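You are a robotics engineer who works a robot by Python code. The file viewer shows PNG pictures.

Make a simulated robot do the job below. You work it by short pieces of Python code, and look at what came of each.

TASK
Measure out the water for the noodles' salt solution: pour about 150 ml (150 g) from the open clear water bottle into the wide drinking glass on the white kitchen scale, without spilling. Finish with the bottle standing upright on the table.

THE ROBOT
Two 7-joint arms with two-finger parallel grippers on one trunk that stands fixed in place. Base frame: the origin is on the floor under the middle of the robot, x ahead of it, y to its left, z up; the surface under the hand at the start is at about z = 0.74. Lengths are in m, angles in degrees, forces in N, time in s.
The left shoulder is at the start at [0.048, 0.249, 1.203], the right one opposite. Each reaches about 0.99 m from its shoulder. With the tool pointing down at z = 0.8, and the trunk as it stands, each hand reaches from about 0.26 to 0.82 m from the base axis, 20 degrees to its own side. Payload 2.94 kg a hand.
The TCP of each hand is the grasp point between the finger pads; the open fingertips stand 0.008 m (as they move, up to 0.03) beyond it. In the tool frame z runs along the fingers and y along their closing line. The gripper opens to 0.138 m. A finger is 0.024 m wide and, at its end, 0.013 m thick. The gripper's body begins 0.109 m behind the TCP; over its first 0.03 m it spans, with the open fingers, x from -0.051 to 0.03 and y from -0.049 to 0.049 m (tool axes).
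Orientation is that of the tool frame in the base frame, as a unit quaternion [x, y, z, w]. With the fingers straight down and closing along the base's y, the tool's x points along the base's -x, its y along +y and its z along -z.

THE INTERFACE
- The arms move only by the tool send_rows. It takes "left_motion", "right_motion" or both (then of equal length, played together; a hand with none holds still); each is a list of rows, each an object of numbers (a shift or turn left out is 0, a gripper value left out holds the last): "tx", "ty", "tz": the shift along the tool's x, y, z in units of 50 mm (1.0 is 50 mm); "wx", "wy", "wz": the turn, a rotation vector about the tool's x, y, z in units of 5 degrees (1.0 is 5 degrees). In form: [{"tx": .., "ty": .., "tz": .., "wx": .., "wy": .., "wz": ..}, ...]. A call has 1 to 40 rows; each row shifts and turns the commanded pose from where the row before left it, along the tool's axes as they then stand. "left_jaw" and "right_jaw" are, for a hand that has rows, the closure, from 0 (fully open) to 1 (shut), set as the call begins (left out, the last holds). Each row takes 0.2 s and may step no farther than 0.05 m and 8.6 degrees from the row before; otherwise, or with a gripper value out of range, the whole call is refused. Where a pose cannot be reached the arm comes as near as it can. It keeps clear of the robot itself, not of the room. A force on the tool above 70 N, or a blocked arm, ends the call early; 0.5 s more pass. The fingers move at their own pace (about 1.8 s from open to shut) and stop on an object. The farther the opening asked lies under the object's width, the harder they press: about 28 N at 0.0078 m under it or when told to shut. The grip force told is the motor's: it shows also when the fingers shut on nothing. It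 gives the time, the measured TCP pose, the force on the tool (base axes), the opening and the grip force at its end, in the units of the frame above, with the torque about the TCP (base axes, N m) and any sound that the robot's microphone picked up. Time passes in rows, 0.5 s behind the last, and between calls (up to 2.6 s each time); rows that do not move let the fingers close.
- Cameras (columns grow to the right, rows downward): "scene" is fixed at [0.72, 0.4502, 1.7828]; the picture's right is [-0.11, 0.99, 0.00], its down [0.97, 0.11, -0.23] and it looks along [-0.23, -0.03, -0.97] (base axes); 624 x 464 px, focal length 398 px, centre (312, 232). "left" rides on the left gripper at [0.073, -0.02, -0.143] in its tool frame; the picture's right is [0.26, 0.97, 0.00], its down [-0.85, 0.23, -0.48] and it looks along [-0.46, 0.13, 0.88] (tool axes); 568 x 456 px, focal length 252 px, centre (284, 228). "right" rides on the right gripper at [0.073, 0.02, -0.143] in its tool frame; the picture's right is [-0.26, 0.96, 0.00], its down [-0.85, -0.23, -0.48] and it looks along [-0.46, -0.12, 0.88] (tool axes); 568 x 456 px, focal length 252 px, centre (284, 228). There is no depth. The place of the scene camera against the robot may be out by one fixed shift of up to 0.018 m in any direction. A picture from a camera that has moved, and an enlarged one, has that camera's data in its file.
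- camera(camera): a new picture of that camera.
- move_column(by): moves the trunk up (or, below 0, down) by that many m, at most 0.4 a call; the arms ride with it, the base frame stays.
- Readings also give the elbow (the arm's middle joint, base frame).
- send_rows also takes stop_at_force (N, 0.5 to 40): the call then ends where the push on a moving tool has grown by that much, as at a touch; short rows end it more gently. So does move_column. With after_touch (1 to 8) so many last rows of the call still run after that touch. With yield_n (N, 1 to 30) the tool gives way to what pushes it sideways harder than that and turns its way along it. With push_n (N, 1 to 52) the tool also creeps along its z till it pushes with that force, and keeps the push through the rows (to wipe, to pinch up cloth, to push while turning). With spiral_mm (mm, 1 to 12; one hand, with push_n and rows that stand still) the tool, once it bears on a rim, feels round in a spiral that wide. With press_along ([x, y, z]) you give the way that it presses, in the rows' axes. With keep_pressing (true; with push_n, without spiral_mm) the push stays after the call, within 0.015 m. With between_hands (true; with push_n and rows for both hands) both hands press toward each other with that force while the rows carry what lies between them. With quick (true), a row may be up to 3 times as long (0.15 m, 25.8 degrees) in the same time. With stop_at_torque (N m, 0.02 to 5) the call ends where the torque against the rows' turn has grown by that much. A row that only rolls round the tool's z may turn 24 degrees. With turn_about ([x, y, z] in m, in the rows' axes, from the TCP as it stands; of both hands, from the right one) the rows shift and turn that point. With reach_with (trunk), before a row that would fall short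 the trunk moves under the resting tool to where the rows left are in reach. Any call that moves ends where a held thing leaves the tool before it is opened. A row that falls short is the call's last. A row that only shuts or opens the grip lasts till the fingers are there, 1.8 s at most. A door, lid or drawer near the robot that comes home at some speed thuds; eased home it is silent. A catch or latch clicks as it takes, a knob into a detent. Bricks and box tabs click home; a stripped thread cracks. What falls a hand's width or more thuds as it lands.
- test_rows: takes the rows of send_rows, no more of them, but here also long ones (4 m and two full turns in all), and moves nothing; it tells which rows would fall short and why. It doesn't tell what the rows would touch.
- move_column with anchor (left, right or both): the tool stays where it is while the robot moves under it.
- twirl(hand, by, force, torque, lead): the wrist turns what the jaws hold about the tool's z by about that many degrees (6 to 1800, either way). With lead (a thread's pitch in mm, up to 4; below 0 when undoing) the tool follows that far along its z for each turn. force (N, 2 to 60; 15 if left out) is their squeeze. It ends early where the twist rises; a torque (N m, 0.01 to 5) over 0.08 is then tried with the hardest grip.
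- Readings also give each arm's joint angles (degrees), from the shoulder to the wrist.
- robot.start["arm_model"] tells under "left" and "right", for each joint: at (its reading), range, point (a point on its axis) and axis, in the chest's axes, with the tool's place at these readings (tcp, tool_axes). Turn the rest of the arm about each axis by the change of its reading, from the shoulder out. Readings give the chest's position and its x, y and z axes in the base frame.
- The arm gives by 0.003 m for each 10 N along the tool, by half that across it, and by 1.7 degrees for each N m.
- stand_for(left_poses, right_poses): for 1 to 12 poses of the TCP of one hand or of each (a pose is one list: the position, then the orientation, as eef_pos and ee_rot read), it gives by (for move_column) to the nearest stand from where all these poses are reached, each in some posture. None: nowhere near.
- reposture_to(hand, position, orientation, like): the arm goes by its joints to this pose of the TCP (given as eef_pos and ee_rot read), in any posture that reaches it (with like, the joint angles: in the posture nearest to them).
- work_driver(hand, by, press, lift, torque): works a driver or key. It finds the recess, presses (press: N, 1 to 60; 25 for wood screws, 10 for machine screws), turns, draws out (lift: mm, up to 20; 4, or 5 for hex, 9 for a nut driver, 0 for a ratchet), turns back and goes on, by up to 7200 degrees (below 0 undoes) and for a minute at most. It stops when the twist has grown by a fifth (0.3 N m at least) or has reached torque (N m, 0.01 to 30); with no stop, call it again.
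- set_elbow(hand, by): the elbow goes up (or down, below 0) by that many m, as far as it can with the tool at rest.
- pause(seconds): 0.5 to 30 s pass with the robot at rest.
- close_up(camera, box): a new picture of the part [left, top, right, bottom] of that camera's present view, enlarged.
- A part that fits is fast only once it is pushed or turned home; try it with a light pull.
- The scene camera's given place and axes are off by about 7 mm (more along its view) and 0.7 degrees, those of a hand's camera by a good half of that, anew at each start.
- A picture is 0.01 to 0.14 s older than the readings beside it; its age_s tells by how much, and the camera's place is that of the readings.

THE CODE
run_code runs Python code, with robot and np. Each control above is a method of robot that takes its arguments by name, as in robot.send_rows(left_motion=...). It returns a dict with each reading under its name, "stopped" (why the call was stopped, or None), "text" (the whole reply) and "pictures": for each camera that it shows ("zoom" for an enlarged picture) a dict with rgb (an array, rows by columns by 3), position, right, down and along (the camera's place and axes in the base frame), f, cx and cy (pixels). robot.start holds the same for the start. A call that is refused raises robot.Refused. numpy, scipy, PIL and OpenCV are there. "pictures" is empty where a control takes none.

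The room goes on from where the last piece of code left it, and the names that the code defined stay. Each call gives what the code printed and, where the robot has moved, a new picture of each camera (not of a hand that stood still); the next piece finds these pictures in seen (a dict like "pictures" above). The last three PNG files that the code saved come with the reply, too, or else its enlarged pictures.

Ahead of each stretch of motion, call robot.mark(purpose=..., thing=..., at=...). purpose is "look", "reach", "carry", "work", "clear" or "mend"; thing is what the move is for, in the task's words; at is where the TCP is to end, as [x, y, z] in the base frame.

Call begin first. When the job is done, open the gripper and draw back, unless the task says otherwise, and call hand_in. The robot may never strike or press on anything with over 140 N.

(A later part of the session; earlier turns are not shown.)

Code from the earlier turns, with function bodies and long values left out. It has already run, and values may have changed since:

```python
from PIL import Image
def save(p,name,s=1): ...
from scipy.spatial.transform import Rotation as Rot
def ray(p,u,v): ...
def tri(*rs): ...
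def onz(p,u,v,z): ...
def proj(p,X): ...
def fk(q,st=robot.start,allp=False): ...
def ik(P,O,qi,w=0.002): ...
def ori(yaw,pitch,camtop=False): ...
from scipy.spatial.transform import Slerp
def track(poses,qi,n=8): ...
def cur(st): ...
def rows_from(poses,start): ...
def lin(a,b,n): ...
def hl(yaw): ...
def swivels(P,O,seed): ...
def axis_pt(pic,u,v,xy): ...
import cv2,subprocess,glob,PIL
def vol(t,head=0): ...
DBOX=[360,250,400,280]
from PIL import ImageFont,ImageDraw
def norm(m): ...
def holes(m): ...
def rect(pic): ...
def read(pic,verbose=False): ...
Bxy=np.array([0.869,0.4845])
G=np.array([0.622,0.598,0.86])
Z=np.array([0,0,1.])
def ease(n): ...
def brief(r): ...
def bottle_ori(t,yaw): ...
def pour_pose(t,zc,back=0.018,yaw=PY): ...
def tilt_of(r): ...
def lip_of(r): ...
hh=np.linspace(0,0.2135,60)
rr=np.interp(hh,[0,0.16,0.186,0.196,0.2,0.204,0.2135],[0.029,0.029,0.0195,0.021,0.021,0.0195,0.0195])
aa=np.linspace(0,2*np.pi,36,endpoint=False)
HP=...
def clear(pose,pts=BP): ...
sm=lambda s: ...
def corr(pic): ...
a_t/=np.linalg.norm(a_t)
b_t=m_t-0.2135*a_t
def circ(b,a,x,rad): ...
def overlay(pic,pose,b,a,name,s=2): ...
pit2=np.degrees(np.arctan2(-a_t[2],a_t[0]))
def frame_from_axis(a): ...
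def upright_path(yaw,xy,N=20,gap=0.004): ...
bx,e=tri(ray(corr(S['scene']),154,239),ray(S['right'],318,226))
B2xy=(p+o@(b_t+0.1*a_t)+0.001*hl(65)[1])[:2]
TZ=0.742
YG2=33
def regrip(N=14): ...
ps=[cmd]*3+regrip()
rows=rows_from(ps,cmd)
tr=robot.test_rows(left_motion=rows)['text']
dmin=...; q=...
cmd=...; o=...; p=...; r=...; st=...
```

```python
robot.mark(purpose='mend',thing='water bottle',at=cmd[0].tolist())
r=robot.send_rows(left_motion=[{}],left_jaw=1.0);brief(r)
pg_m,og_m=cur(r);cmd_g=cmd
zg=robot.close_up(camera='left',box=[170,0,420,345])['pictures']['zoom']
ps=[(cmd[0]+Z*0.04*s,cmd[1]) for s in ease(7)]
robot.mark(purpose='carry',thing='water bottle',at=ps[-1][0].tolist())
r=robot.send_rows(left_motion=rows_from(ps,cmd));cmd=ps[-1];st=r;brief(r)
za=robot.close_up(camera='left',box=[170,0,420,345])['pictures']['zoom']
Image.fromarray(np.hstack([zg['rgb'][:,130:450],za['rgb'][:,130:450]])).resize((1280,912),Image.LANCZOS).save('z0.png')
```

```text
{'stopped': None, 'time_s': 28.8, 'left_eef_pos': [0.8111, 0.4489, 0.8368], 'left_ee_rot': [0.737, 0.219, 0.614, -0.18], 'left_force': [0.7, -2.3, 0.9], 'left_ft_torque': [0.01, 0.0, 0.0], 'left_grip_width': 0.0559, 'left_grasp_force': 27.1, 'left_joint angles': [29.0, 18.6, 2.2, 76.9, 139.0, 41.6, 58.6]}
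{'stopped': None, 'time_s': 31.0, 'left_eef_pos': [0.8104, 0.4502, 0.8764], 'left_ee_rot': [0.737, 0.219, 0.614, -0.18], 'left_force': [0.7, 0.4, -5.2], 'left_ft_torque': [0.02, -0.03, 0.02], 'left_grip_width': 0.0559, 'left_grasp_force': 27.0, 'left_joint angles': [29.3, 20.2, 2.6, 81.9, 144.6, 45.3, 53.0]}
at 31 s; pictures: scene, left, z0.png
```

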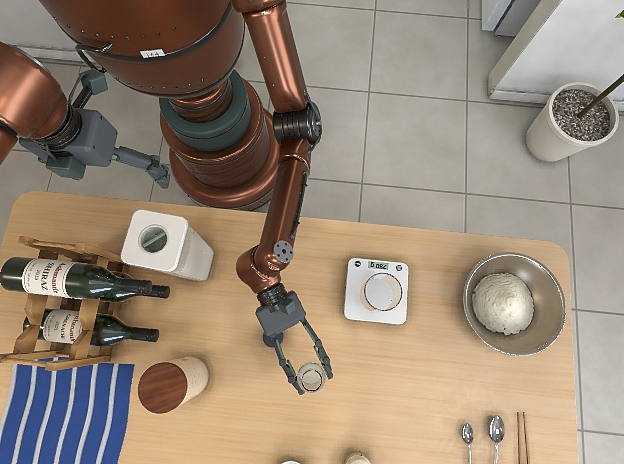

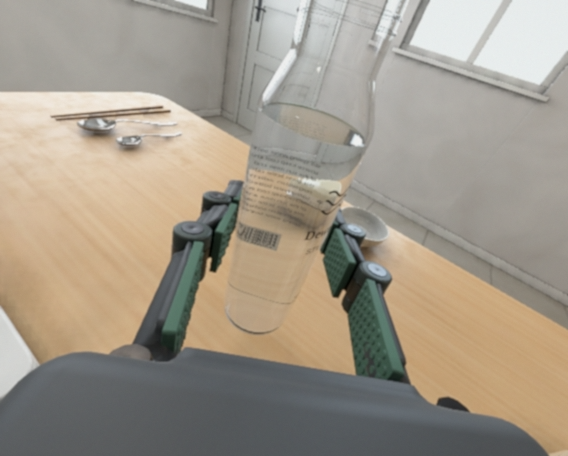

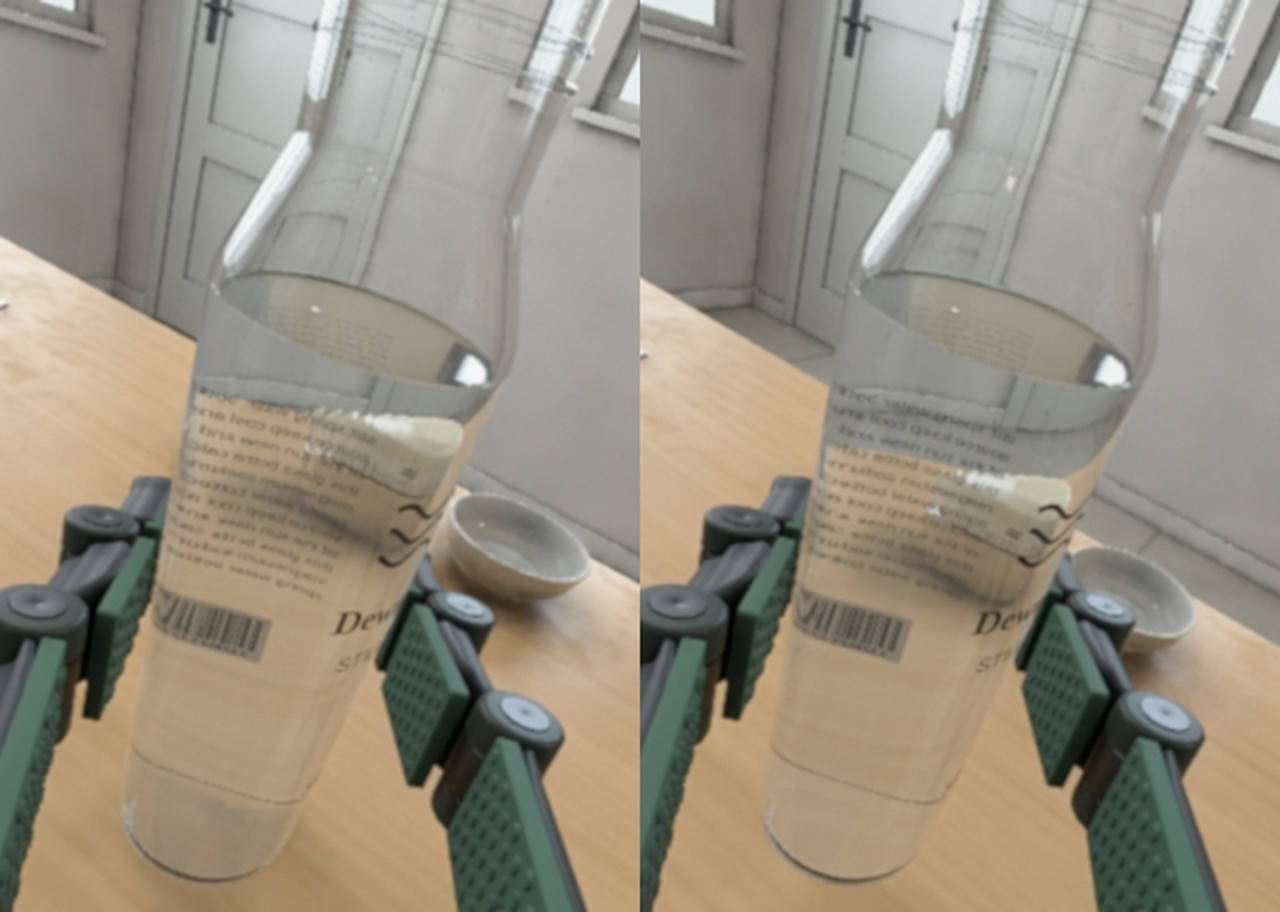

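```python
up_t=og_m.T@Z
ax_t=og_m.T@(np.r_[B2xy,pg_m[2]]-pg_m);print(ax_t);ax_t[1]=0.0
side_t=np.array([0,-1.,0]);side_t-=up_t*(side_t@up_t);side_t/=np.linalg.norm(side_t)
fw_t=np.cross(side_t,up_t)
base_t=ax_t+up_t*(TZ-pg_m[2])
lip_t=base_t+up_t*0.213+0.019*side_t
Bt=np.stack([fw_t,side_t,up_t],1)
BP=np.array([base_t+up_t*x+y*(np.cos(a)*side_t+np.sin(a)*fw_t) for x,y in zip(hh,rr) for a in aa])
PY=40
def pour_pose(t,zc,back=0.018,yaw=None):
    yaw=PY if yaw is None else yaw
    h,l=hl(yaw);O=bottle_ori(t,yaw);return (G-back*l+zc*Z-O@lip_t,O)
end=pour_pose(55,0.05,0.022)
N=20;ps=[];P0,O0=cmd
for s in np.linspace(0,1,N+1)[1:]:
    a=sm(s);t=55*sm((s-0.1)/0.9)
    P=np.r_[P0[:2]+(end[0][:2]-P0[:2])*a,P0[2]+0.012*np.sin(np.pi*s)**2+(end[0][2]-P0[2])*sm((s-0.3)/0.7)]
    O=bottle_ori(t,YG2+(PY-YG2)*a)
    if s<0.2: O=Slerp([0,1],Rot.from_matrix([O0,O]))(s/0.2).as_matrix()
    ps.append((P,O))
cl=np.array([clear(x)+clear(x,HP) for x in ps]);print(cl.min(0),end[0])
rows=rows_from(ps,cmd)
tr=robot.test_rows(left_motion=rows_from(ps+[pour_pose(t,0.022) for t in (62,68,74,80,86,92)],cmd))['text'];print(tr)
if 'every row' in tr and cl[:,0].min()>0.015 and cl[:,2].min()>0.025:
    robot.mark(purpose='carry',thing='water bottle',at=end[0].tolist())
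    r=robot.send_rows(left_motion=rows);cmd=ps[-1];st=r;brief(r)
    print('tilt',tilt_of(r),'lip-G',(lip_of(r)-G).round(4),'err',(cur(r)[0]-cmd[0]).round(4))
    za=robot.camera(camera='left')['pictures']['left']
    zc=robot.close_up(camera='scene',box=[290,245,420,375])['pictures']['zoom']
    overlay(za,cur(st),base_t,up_t,'z0.png');overlay(corr(zc),cur(st),base_t,up_t,'z1.png')
```

```text
[ 0.00071537 -0.00068343  0.00385928]
[0.0215 0.0215 0.0363 0.0475 0.0475 0.0594] [0.70237808 0.49610289 0.85776575]
every row is in reach
{'stopped': None, 'time_s': 35.4, 'left_eef_pos': [0.7023, 0.4965, 0.8547], 'left_ee_rot': [0.54, 0.512, 0.653, 0.141], 'left_force': [-0.3, -0.5, -6.4], 'left_ft_torque': [0.01, 0.01, 0.02], 'left_grip_width': 0.0559, 'left_grasp_force': 27.5, 'left_joint angles': [12.5, 8.2, 21.6, 97.2, 153.9, 27.4, 85.3]}
tilt 54.971443113297624 lip-G [ 0.0144 -0.0163  0.047 ] err [-0.0001  0.0004 -0.0031]
at 36 s; pictures: scene, left, z0.png, z1.png
```

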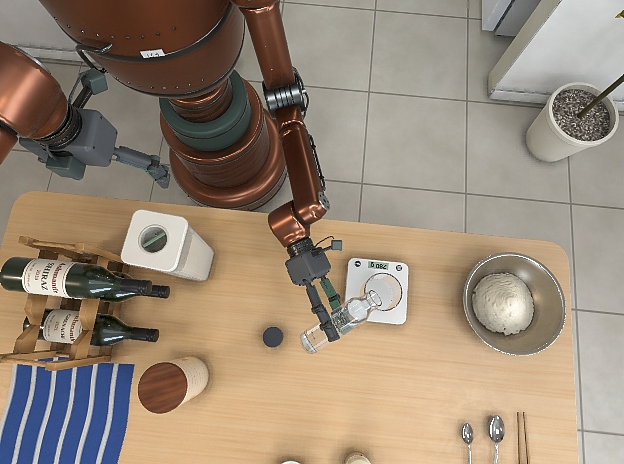

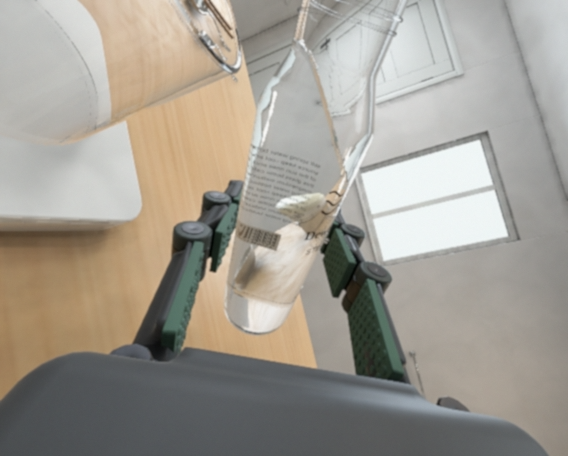

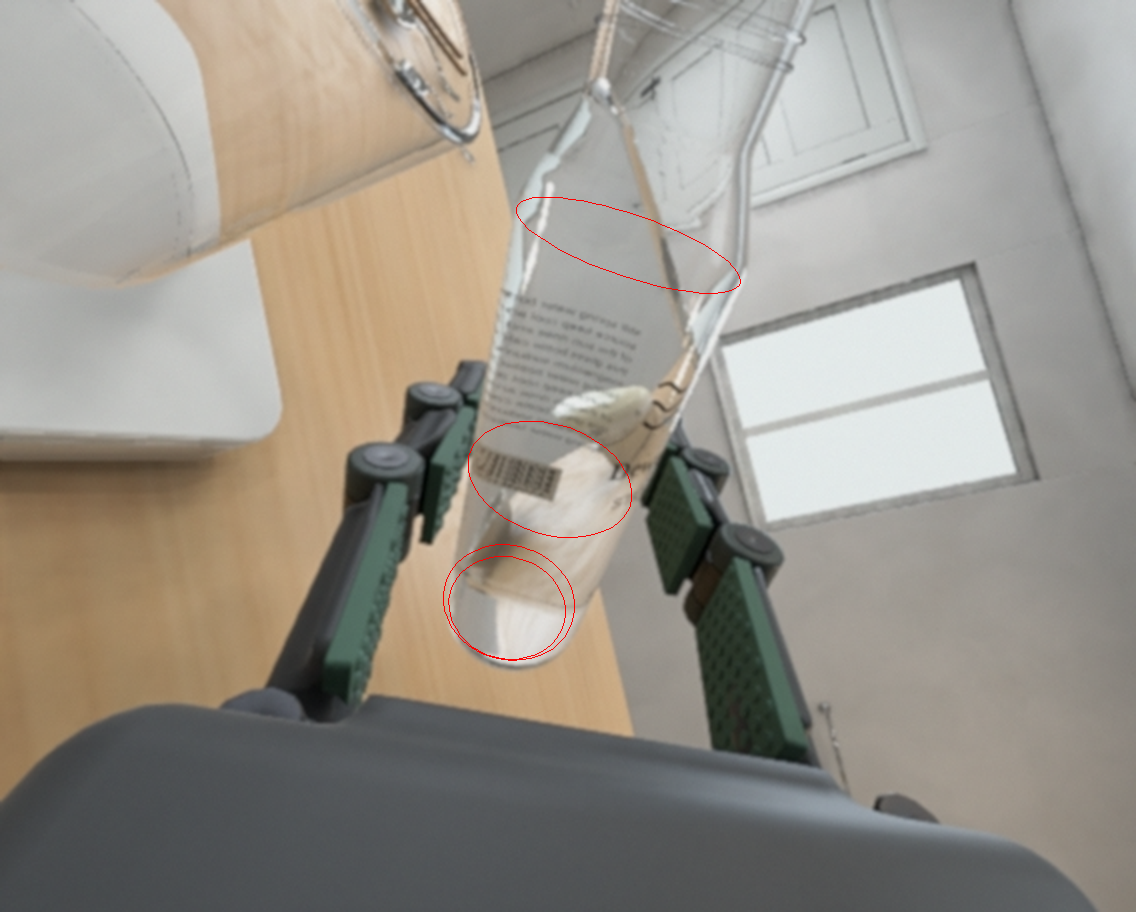

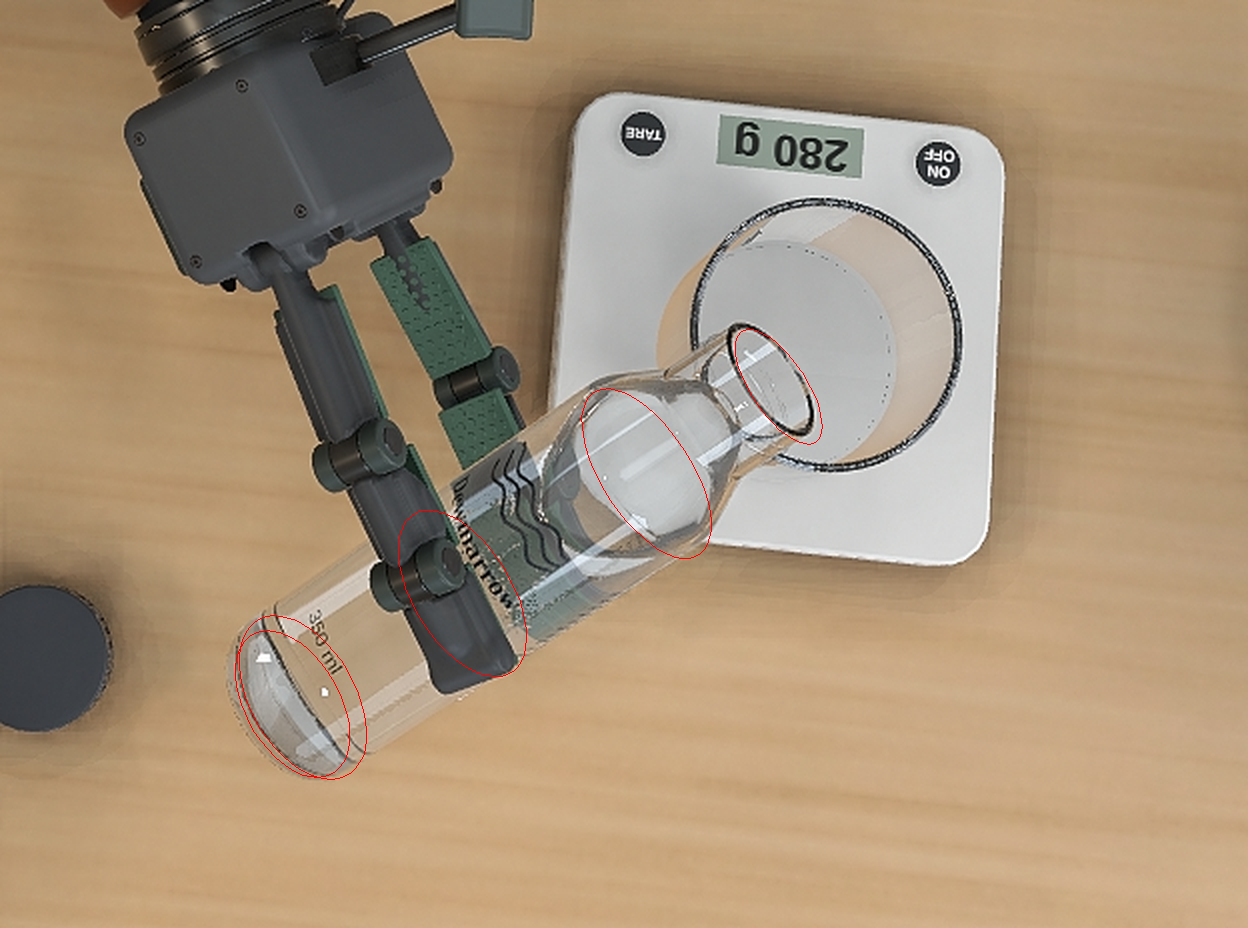

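```python
def ov_glass(pic,name,Gs,s=2):
    im=Image.fromarray(pic['rgb']);im=im.resize((im.width*s,im.height*s),Image.LANCZOS);d=ImageDraw.Draw(im)
    t=np.linspace(0,2*np.pi,80)
    for g,c in Gs:
        d.line([tuple(k) for k in proj(pic,g+0.0435*np.c_[np.cos(t),np.sin(t),0*t])*s],fill=c)
    u,v=proj(pic,lip_of(st))[0]*s;d.ellipse([u-4,v-4,u+4,v+4],outline=(0,160,0))
    im.save(name)
zl=robot.close_up(camera='left',box=[150,0,330,140])['pictures']['zoom']
ov_glass(zl,'z0.png',[(G,(255,0,0)),(G+0.004*Z,(0,0,255))]);ov_glass(corr(zc),'z1.png',[(G,(255,0,0))])
zd=robot.close_up(camera='scene',box=DBOX);print(zd.keys(),read(zd['pictures']['zoom']),zd['text'])
```

```text
dict_keys(['stopped', 'text', '15.47 times; it has an f, cx and cy of its own', 'pictures']) 280 15.47 times; it has an f, cx and cy of its own
at 36 s; pictures: z0.png, z1.png
```

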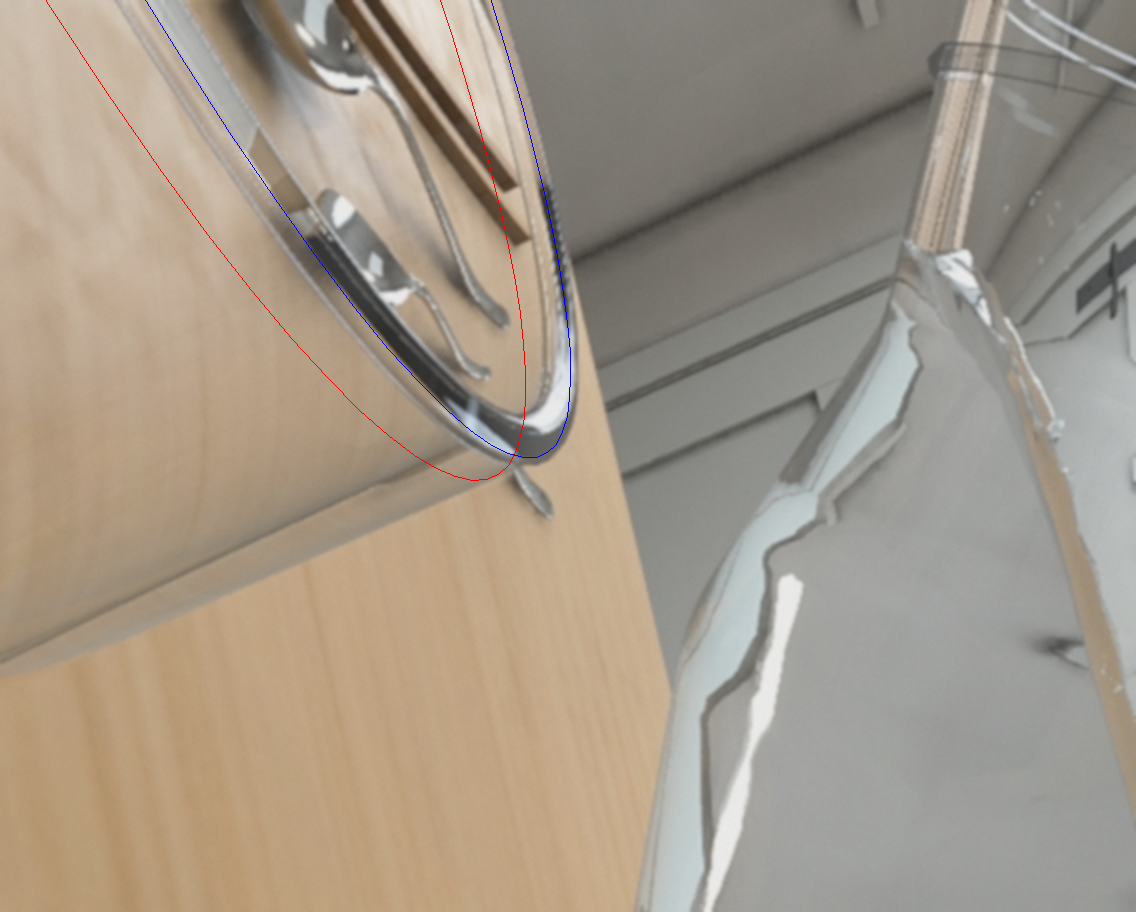

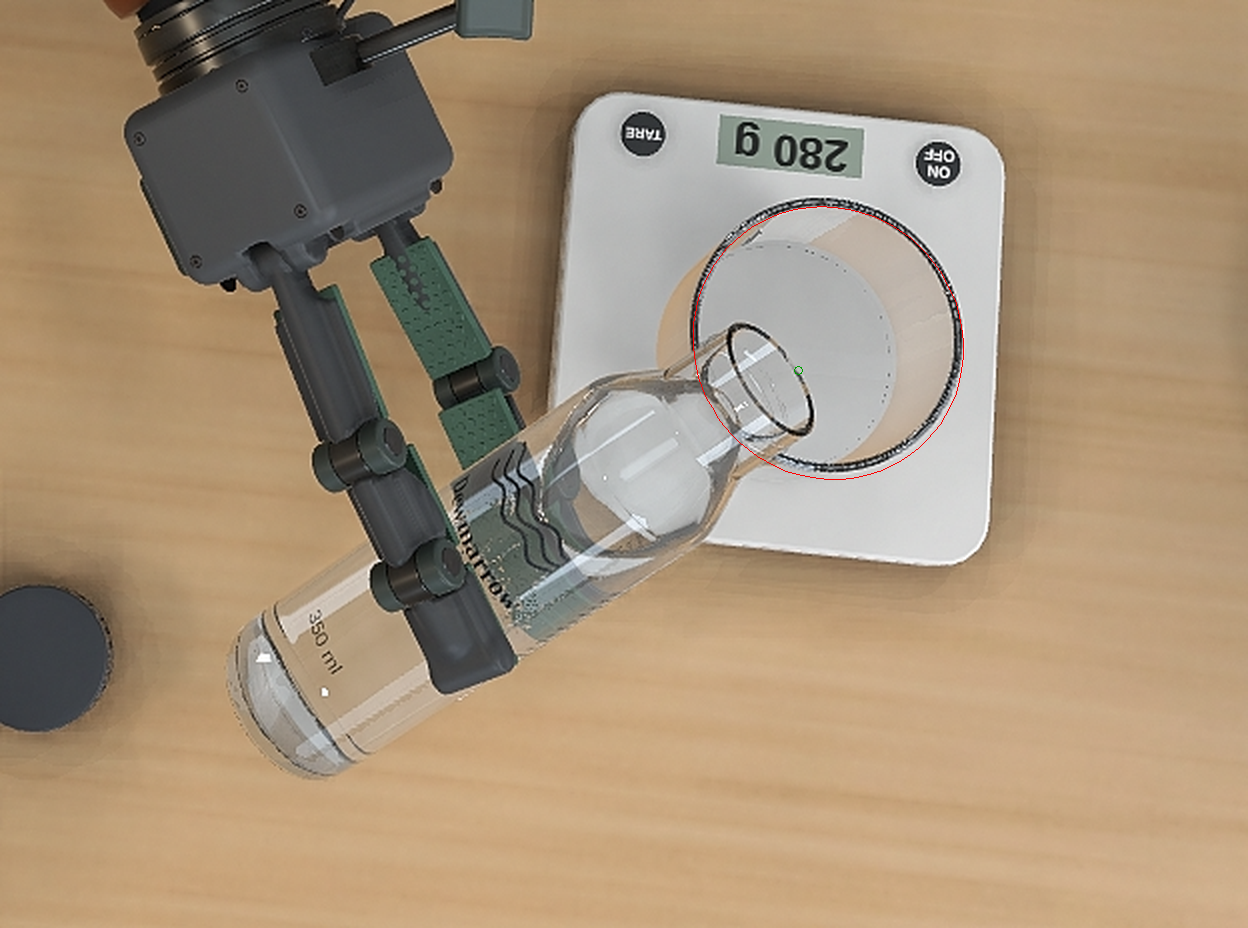

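```python
G=np.array([0.621,0.598,0.864])
def pp(t):
    return pour_pose(t,float(np.interp(t,[55,62,68,74,80,86],[0.047,0.037,0.030,0.026,0.023,0.022])),float(np.interp(t,[55,68],[0.021,0.016])))
print([(t,clear((pp(t)[0]-0.003*Z,pp(t)[1]))[0]) for t in (58,62,66,70,74,78,82,86)])
assert min(clear((pp(t)[0]-0.003*Z,pp(t)[1]))[0] for t in range(56,88,2))>0.008
def go(ts):
    global cmd,th,st
    ps=[pp(t) for t in ts]
    st=robot.send_rows(left_motion=rows_from(ps,cmd));cmd=ps[-1];th=ts[-1]
    return st
shots=[];log=[];wide=[]
def weigh(last):
    for k in range(2):
        z=robot.close_up(camera='scene',box=DBOX)['pictures']['zoom'];v=read(z);shots.append((v,rect(z)))
        if v is not None and last-4<=v-280<=last+70: return v-280
    return None
slope=lambda t:max(5,vol(t-0.5)-vol(t+0.5))
robot.mark(purpose='work',thing='pour water from the bottle into the glass',at=pp(82)[0].tolist())
why=''
try:
    go([55.6,57.2,59.6,62.3,65,67.4,69.5,71.2,72.6,73.7,74.5,75.1,75.6,76])
    tl=st['time_s'];ml=weigh(0);rate=0.;log.append((tl,th,round(tilt_of(st),2),ml,0))
    wide.append(robot.close_up(camera='scene',box=[330,250,420,340])['pictures']['zoom'])
    for it in range(45):
        if ml is None: why='unreadable';break
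        if st['stopped']: why=st['stopped'];break
        if ml+rate*1.3>=149.5: why='reached';break
        if th>=78 and ml<2: why='no water on the scale';break
        if th>=88: why='tilt limit';break
        R=150-(ml+0.6*rate);rd=float(np.clip(R/3,3.5,18))
        dv=min(max(0,rd*1.0+2.0*(rd-rate)),max(0.35*R,4)) if rate<rd*1.15 else 0
        d=min(1.5,dv/slope(th))
        if d>0.08: go([th+d/2,th+d] if d>0.5 else [th+d])
        else: st=robot.pause(seconds=0.5)
        mm=weigh(ml);t=st['time_s']
        if mm is not None: rate=max(0,(mm-ml)/(t-tl))
        tl,ml=t,mm;log.append((t,round(th,2),round(tilt_of(st),2),ml,round(rate,1)))
        if it==3: wide.append(robot.close_up(camera='scene',box=[330,250,420,340])['pictures']['zoom'])
finally:
    t0=th
    go([t0-4,t0-9,t0-13.5]+list(t0-13.5+(57-(t0-13.5))*np.array([0.35,0.65,0.88,1.0])))
print(why);[print(x) for x in log];brief(st)
print('after',weigh(ml or 0))
st=robot.pause(seconds=1.0);print('settled',weigh(ml or 0))
wide.append(robot.close_up(camera='scene',box=[330,250,420,340])['pictures']['zoom'])
tiles=[]
for v,im in shots:
    im=im.copy();cv2.putText(im,str(v),(3,102),cv2.FONT_HERSHEY_SIMPLEX,0.8,(255,0,0),2);tiles.append(cv2.resize(im,(210,71)))
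while len(tiles)%5: tiles.append(tiles[0]*0)
Image.fromarray(np.vstack([np.hstack(tiles[i:i+5]) for i in range(0,len(tiles),5)])).save('z0.png')
Image.fromarray(np.hstack([w['rgb'] for w in wide])).save('z1.png')
```

```text
[(58, np.float64(0.0164)), (62, np.float64(0.0146)), (66, np.float64(0.013)), (70, np.float64(0.0126)), (74, np.float64(0.013)), (78, np.float64(0.0139)), (82, np.float64(0.0144)), (86, np.float64(0.0154))]
reached
(39.2, 76, 75.8, 27, 0)
(41.1, 77.5, 77.48, 48, 11.1)
(42.6, 79.0, 78.84, 65, 11.3)
(44.0, 80.5, 80.39, 83, 12.9)
(45.5, 81.62, 81.67, 104, 14.0)
(47.5, 82.12, 82.36, 129, 12.5)
(48.7, 82.12, 82.39, 138, 7.5)
(49.9, 82.12, 82.39, 143, 4.2)
(51.1, 82.12, 82.39, 147, 3.3)
{'stopped': None, 'time_s': 53.5, 'left_eef_pos': [0.7004, 0.497, 0.857], 'left_ee_rot': [0.528, 0.521, 0.652, 0.155], 'left_force': [0.1, 0.5, -4.6], 'left_ft_torque': [0.06, 0.02, 0.01], 'left_grip_width': 0.0559, 'left_grasp_force': 26.8, 'left_joint angles': [11.0, 15.9, 13.2, 98.5, 148.2, 33.6, 101.9]}
after 150
settled None
at 55 s; pictures: scene, z0.png, z1.png
```

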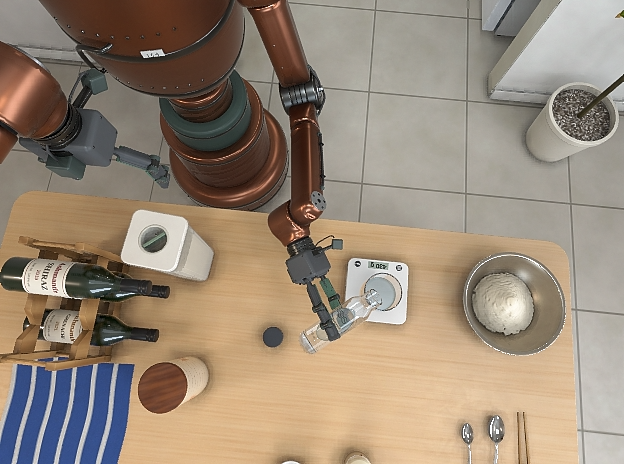

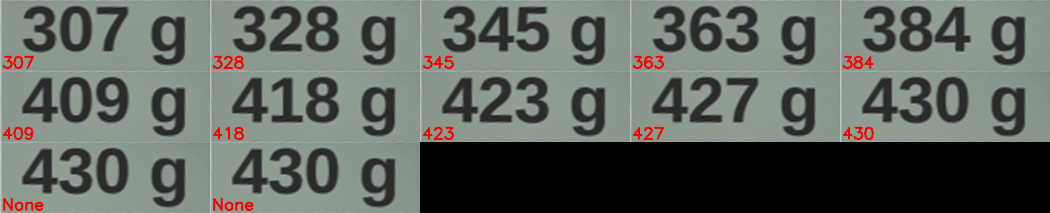

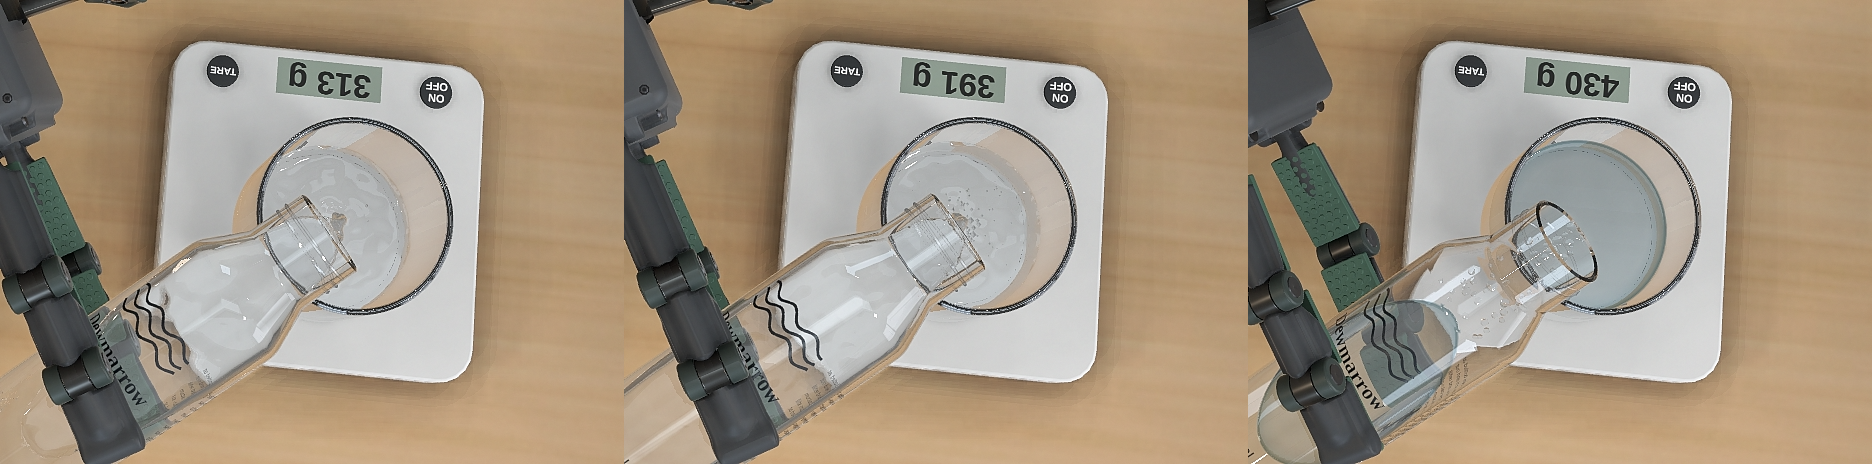

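```python
YE=27
Oe=bottle_ori(0,YE);Pe=np.r_[Bxy,TZ+0.003]-Oe@base_t
N=24;ps=[];P0,O0=cmd
for s in np.linspace(0,1,N+1)[1:]:
    a=sm(s/0.85);t=57*(1-sm(s/0.75))
    zt=P0[2]+0.022*sm(s/0.35)+(Pe[2]+0.009-P0[2]-0.022)*sm((s-0.6)/0.4)
    ps.append((np.r_[P0[:2]+(Pe[:2]-P0[:2])*a,zt],bottle_ori(t,PY+(YE-PY)*a)))
cl=np.array([clear(x)+clear(x,HP) for x in ps]);print(cl.min(0),cl[:,2].round(3))
rows=rows_from(ps,cmd);tr=robot.test_rows(left_motion=rows)['text'];print(tr)
if 'every row' in tr and cl[:,0].min()>0.014 and cl[:,2].min()>0.01:
    robot.mark(purpose='carry',thing='water bottle',at=Pe.tolist())
    r=robot.send_rows(left_motion=rows);cmd=ps[-1];st=r;brief(r)
    p,o=cur(st);print('base',p+o@base_t,'tilt',tilt_of(st))
    if not r['stopped'] and r['left_force'][2]<-2.5:
        ps=[(cmd[0]-Z*0.002*k,cmd[1]) for k in range(1,9)]
        r=robot.send_rows(left_motion=rows_from(ps,cmd),stop_at_force=4.0);st=r;brief(r)
        p,o=cur(st);print('base',p+o@base_t,'tilt',tilt_of(st))
    za=robot.close_up(camera='left',box=[170,0,420,345])['pictures']['zoom']
    zc=robot.close_up(camera='scene',box=[260,330,390,460])['pictures']['zoom']
    overlay(za,cur(st),base_t,up_t,'z0.png');overlay(corr(zc),cur(st),base_t,up_t,'z1.png')
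```

```text
[0.0202 0.0202 0.0081 0.0492 0.0492 0.0621] [0.041 0.041 0.042 0.043 0.043 0.043 0.043 0.042 0.039 0.038 0.037 0.037
 0.037 0.038 0.039 0.038 0.035 0.031 0.026 0.02  0.016 0.012 0.009 0.008]
every row is in reach
at 55 s; pictures: scene
```

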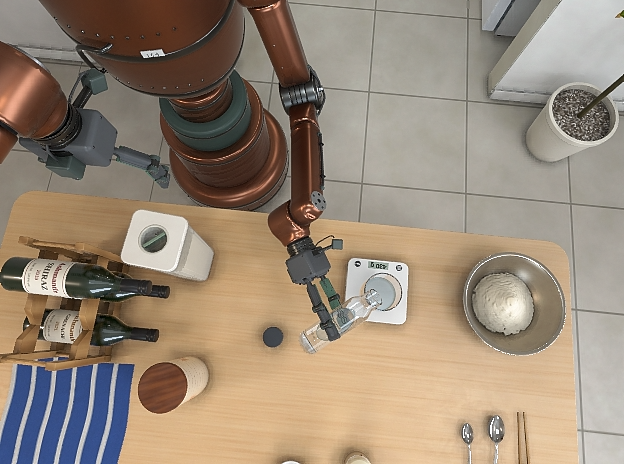

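```python
print(Pe,ps[-1][0],ps[-1][1]@base_t,ps[-1][1]@up_t,TZ,hh[:3],rr[:3],aa[:3],Z)
X=ps[-1][0]+BP@ps[-1][1].T;print(X[:,2].min(),X[:,2].max(),BP.shape)
print(Bt.T@Bt, np.linalg.det(Bt), base_t, up_t, P0)
```

```text
[0.86550278 0.48271807 0.83979753] [0.86550278 0.48271807 0.84879753] [ 0.00349722  0.00178193 -0.09479753] [2.45700555e-17 6.18810145e-18 1.00000000e+00] 0.742 [0.         0.00361864 0.00723729] [0.029 0.029 0.029] [0.         0.17453293 0.34906585] [0. 0. 1.]
0.754 0.9675 (2160, 3)
[[ 1.00000000e+00 -9.71341470e-21 -4.40356516e-18]
 [-9.71341470e-21  1.00000000e+00  1.48293662e-18]
 [-4.40356516e-18  1.48293662e-18  1.00000000e+00]] 1.0000000000000004 [-0.09250704 -0.00034224  0.02107861] [ 0.98335875  0.0036101  -0.18163846] [0.70137043 0.49611201 0.85969993]
at 55 s; pictures: none, as the robot has not moved
```

```python
cl=np.array([clear(x,BP)+clear(x,HP) for x in ps]);print(cl.min(0))
if cl[:,0].min()>0.014 and cl[:,2].min()>0.01:
    robot.mark(purpose='carry',thing='water bottle',at=Pe.tolist())
    r=robot.send_rows(left_motion=rows);cmd=ps[-1];st=r;brief(r)
    p,o=cur(st);print('base',p+o@base_t,'tilt',tilt_of(st))
    if not r['stopped'] and r['left_force'][2]<-2.5:
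        ps=[(cmd[0]-Z*0.002*k,cmd[1]) for k in range(1,9)]
        r=robot.send_rows(left_motion=rows_from(ps,cmd),stop_at_force=4.0);st=r;brief(r)
        p,o=cur(st);print('base',p+o@base_t,'tilt',tilt_of(st))
    za=robot.close_up(camera='left',box=[170,0,420,345])['pictures']['zoom']
    zc=robot.close_up(camera='scene',box=[260,330,390,460])['pictures']['zoom']
    overlay(za,cur(st),base_t,up_t,'z0.png');overlay(corr(zc),cur(st),base_t,up_t,'z1.png')
```

```text
[0.018  0.018  0.014  0.0492 0.0492 0.0621]
{'stopped': None, 'time_s': 60.2, 'left_eef_pos': [0.865, 0.4822, 0.8464], 'left_ee_rot': [0.748, 0.181, 0.622, -0.144], 'left_force': [0.4, -0.9, -4.5], 'left_ft_torque': [-0.01, -0.01, 0.01], 'left_grip_width': 0.0559, 'left_grasp_force': 26.7, 'left_joint angles': [37.8, 31.0, -10.1, 62.6, 149.2, 34.6, 67.6]}
base [0.86850537 0.48331535 0.75159258] tilt 0.393317644668421
{'stopped': "stopped in row 8 (left hand): the force on the tool changed by as much as was asked; the commanded pose now lies on the row's line, as far along as the tool got", 'time_s': 62.2, 'left_eef_pos': [0.866, 0.4828, 0.8381], 'left_ee_rot': [0.748, 0.181, 0.623, -0.143], 'left_force': [1.9, -0.6, -1.0], 'left_ft_torque': [0.1, -0.11, -0.03], 'left_grip_width': 0.0559, 'left_grasp_force': 27.2, 'left_joint angles': [38.1, 30.7, -10.9, 60.9, 147.0, 33.8, 70.3]}
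base [0.86968307 0.48380237 0.74329806] tilt 0.47041330928368535
at 62 s; pictures: scene, left, z0.png, z1.png
```

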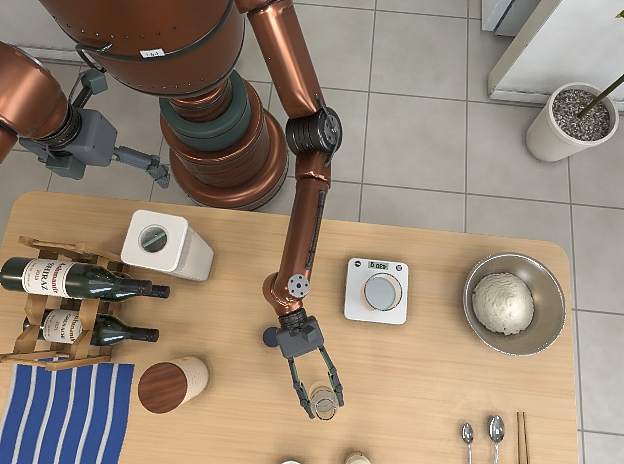

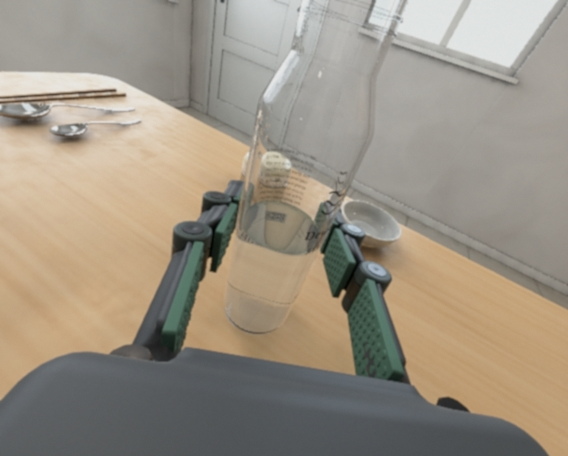

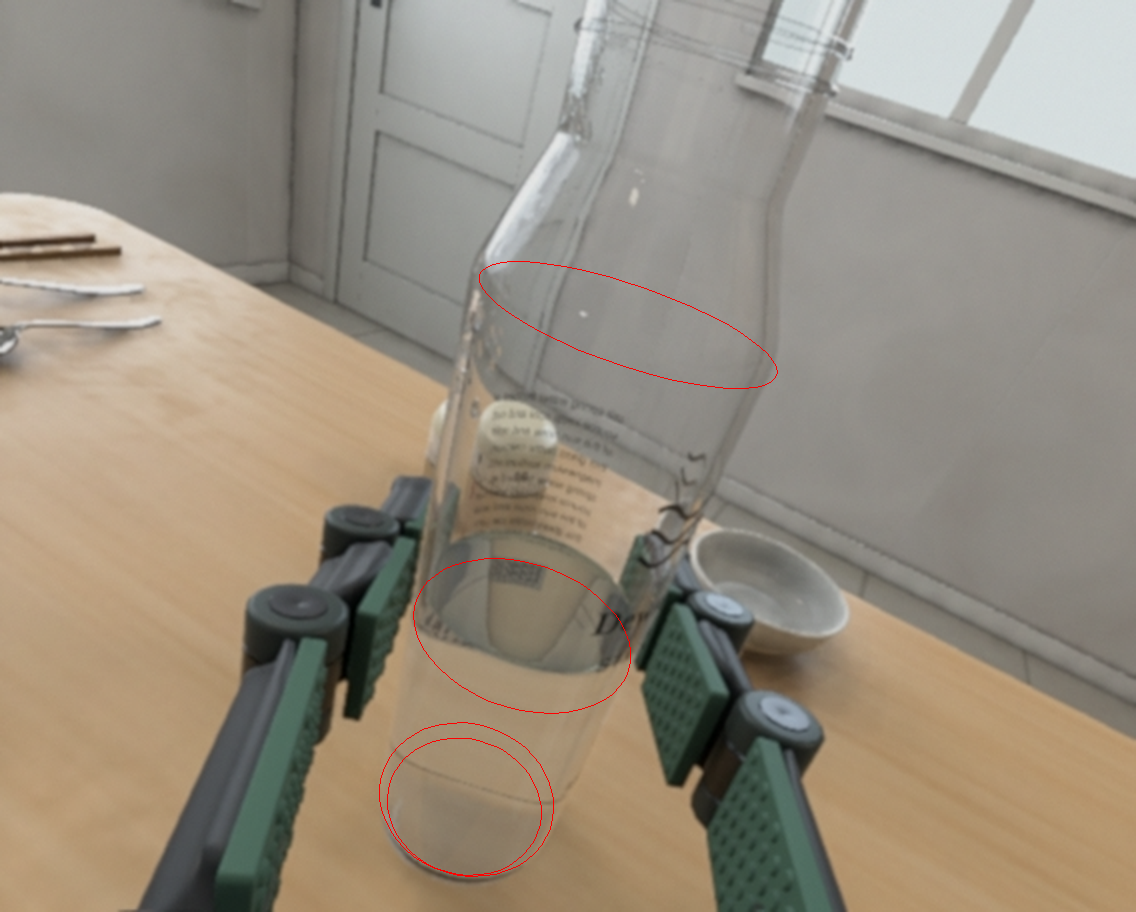

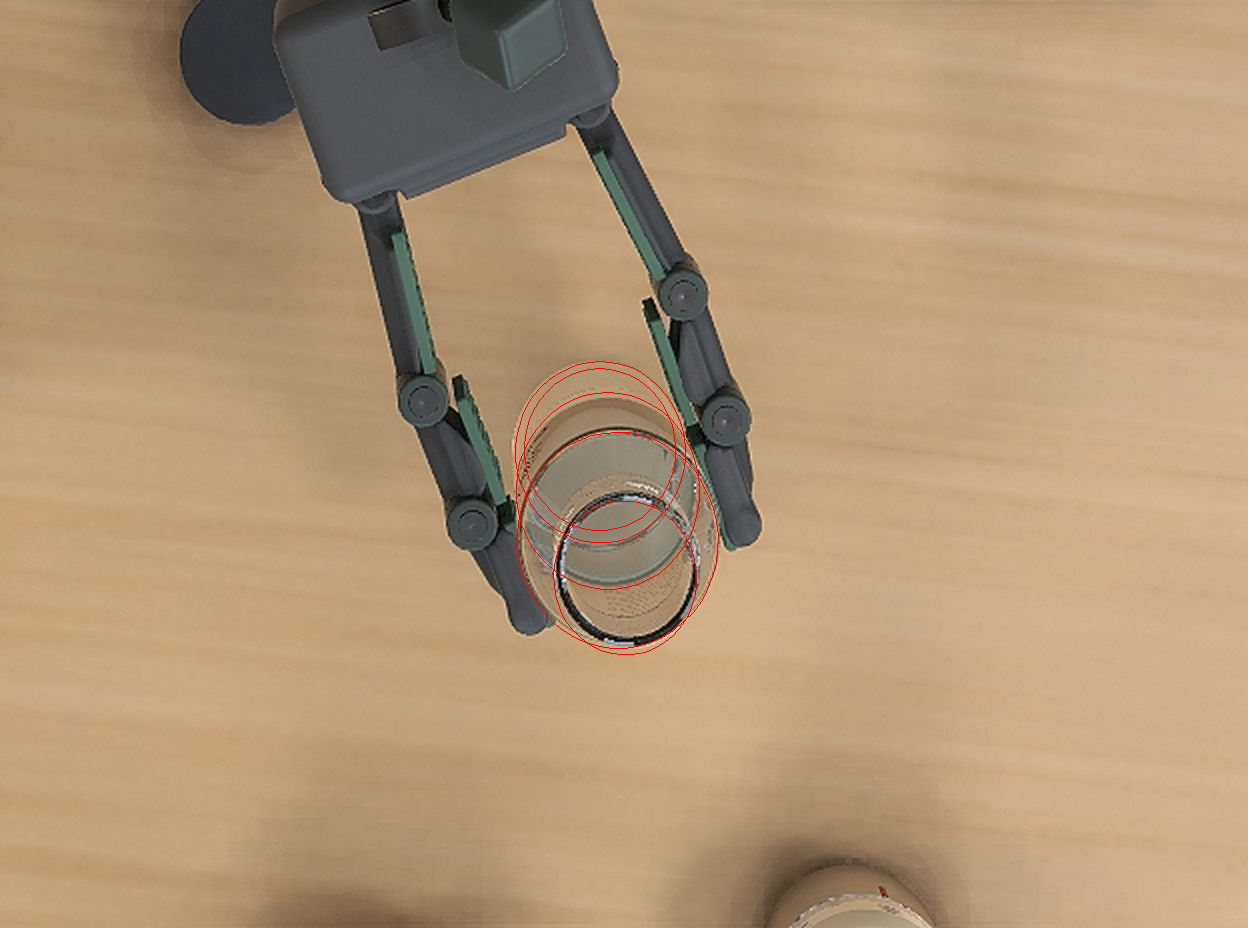

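```python
p,o=cur(st);cmd=(p,o);h,l=hl(YE)
ps=[cmd]*3+[(p-h*0.15*s+Z*0.045*s**2,o) for s in ease(9)]
rows=rows_from(ps,cmd);tr=robot.test_rows(left_motion=rows)['text'];print(tr)
if 'every row' in tr:
    robot.mark(purpose='clear',thing='water bottle',at=ps[-1][0].tolist())
    r=robot.send_rows(left_motion=rows,left_jaw=0.0);st=r;brief(r)
    za=robot.close_up(camera='left',box=[200,70,370,290])['pictures']['zoom']
    zc=robot.close_up(camera='scene',box=[270,245,450,425])['pictures']['zoom']
    zs=robot.close_up(camera='scene',box=[330,240,430,340])['pictures']['zoom']
    save(za,'z0.png',1.5);save(zc,'z1.png',2);save(zs,'z2.png',1.5)
```

```text
every row is in reach
{'stopped': None, 'time_s': 66.6, 'left_eef_pos': [0.7317, 0.4132, 0.8829], 'left_ee_rot': [0.748, 0.18, 0.623, -0.143], 'left_force': [0.5, 0.4, -0.2], 'left_ft_torque': [0.01, 0.03, 0.01], 'left_grip_width': 0.1375, 'left_grasp_force': 0.0, 'left_joint angles': [19.0, 33.1, -10.7, 101.4, 153.7, 55.3, 60.6]}
at 67 s; pictures: scene, left, z0.png, z1.png, z2.png
```

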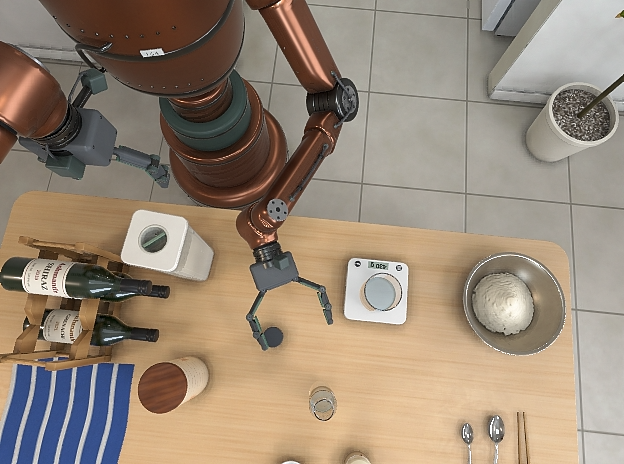

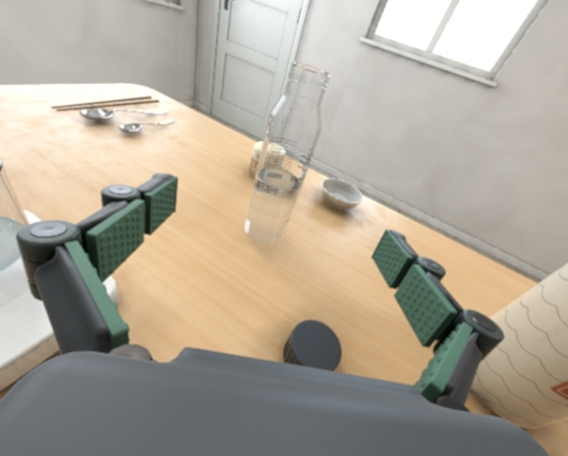

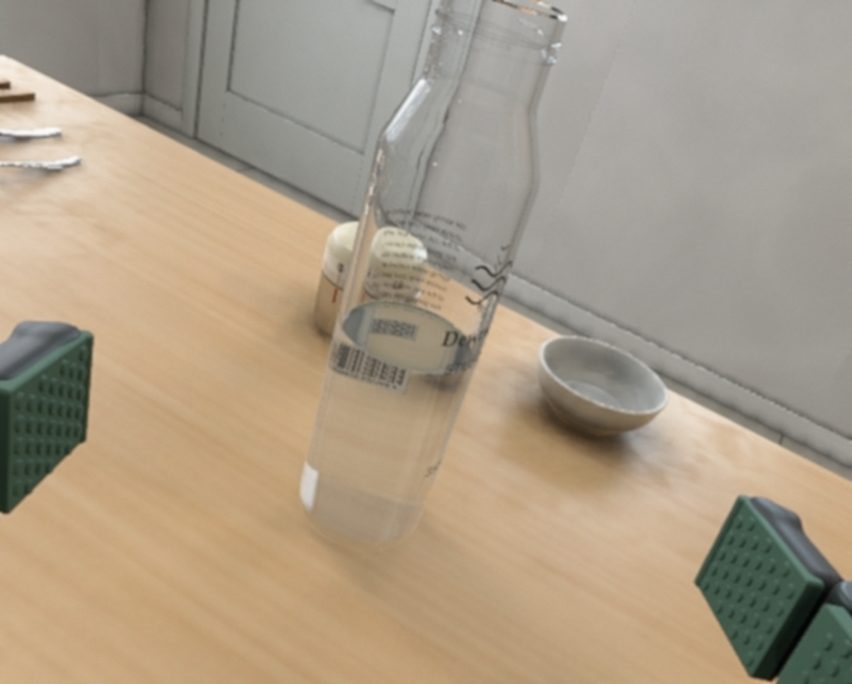

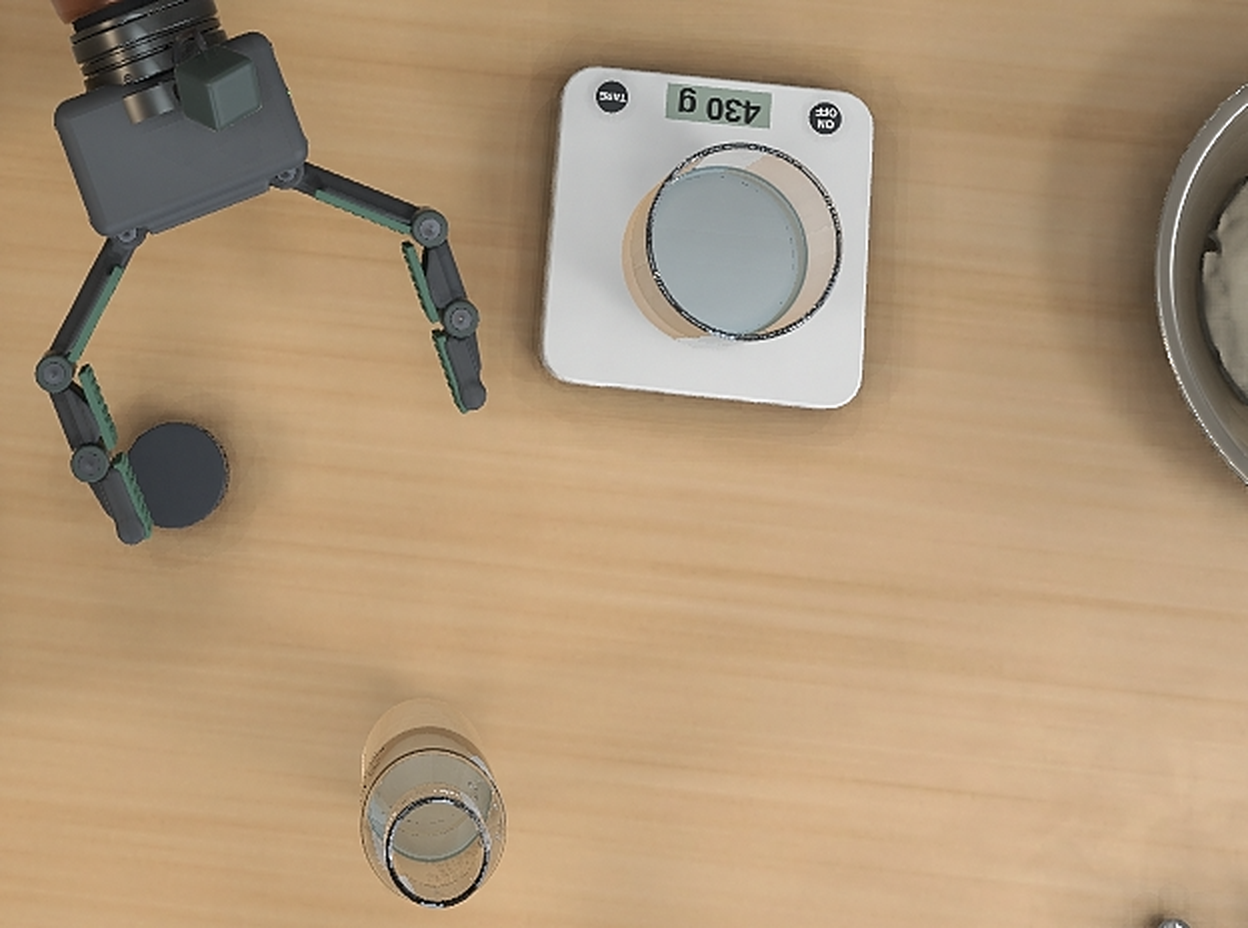

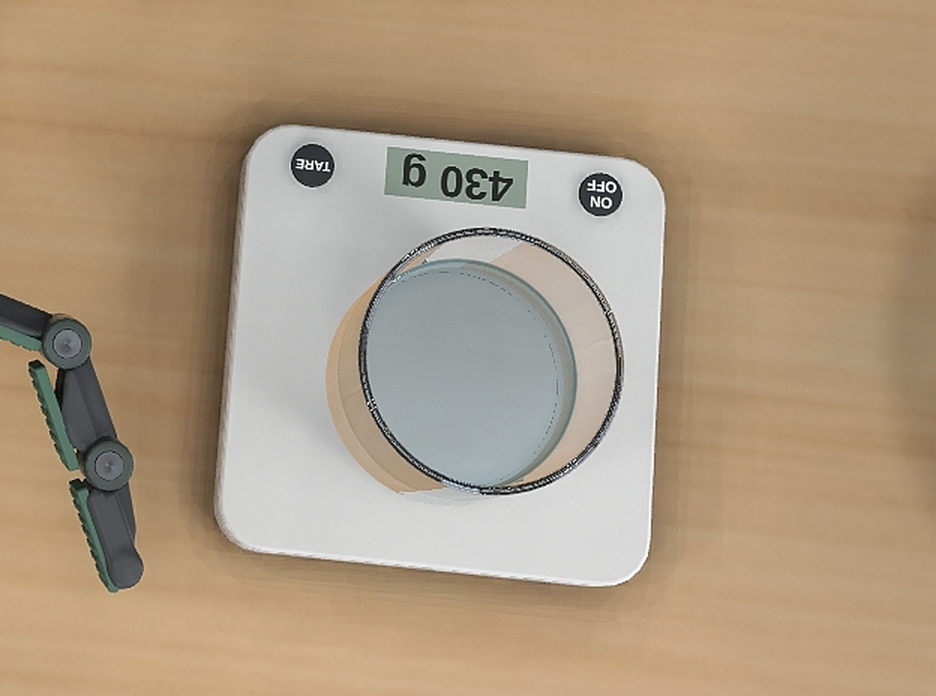

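Request:
hand_in()

```text
Handed in.
```

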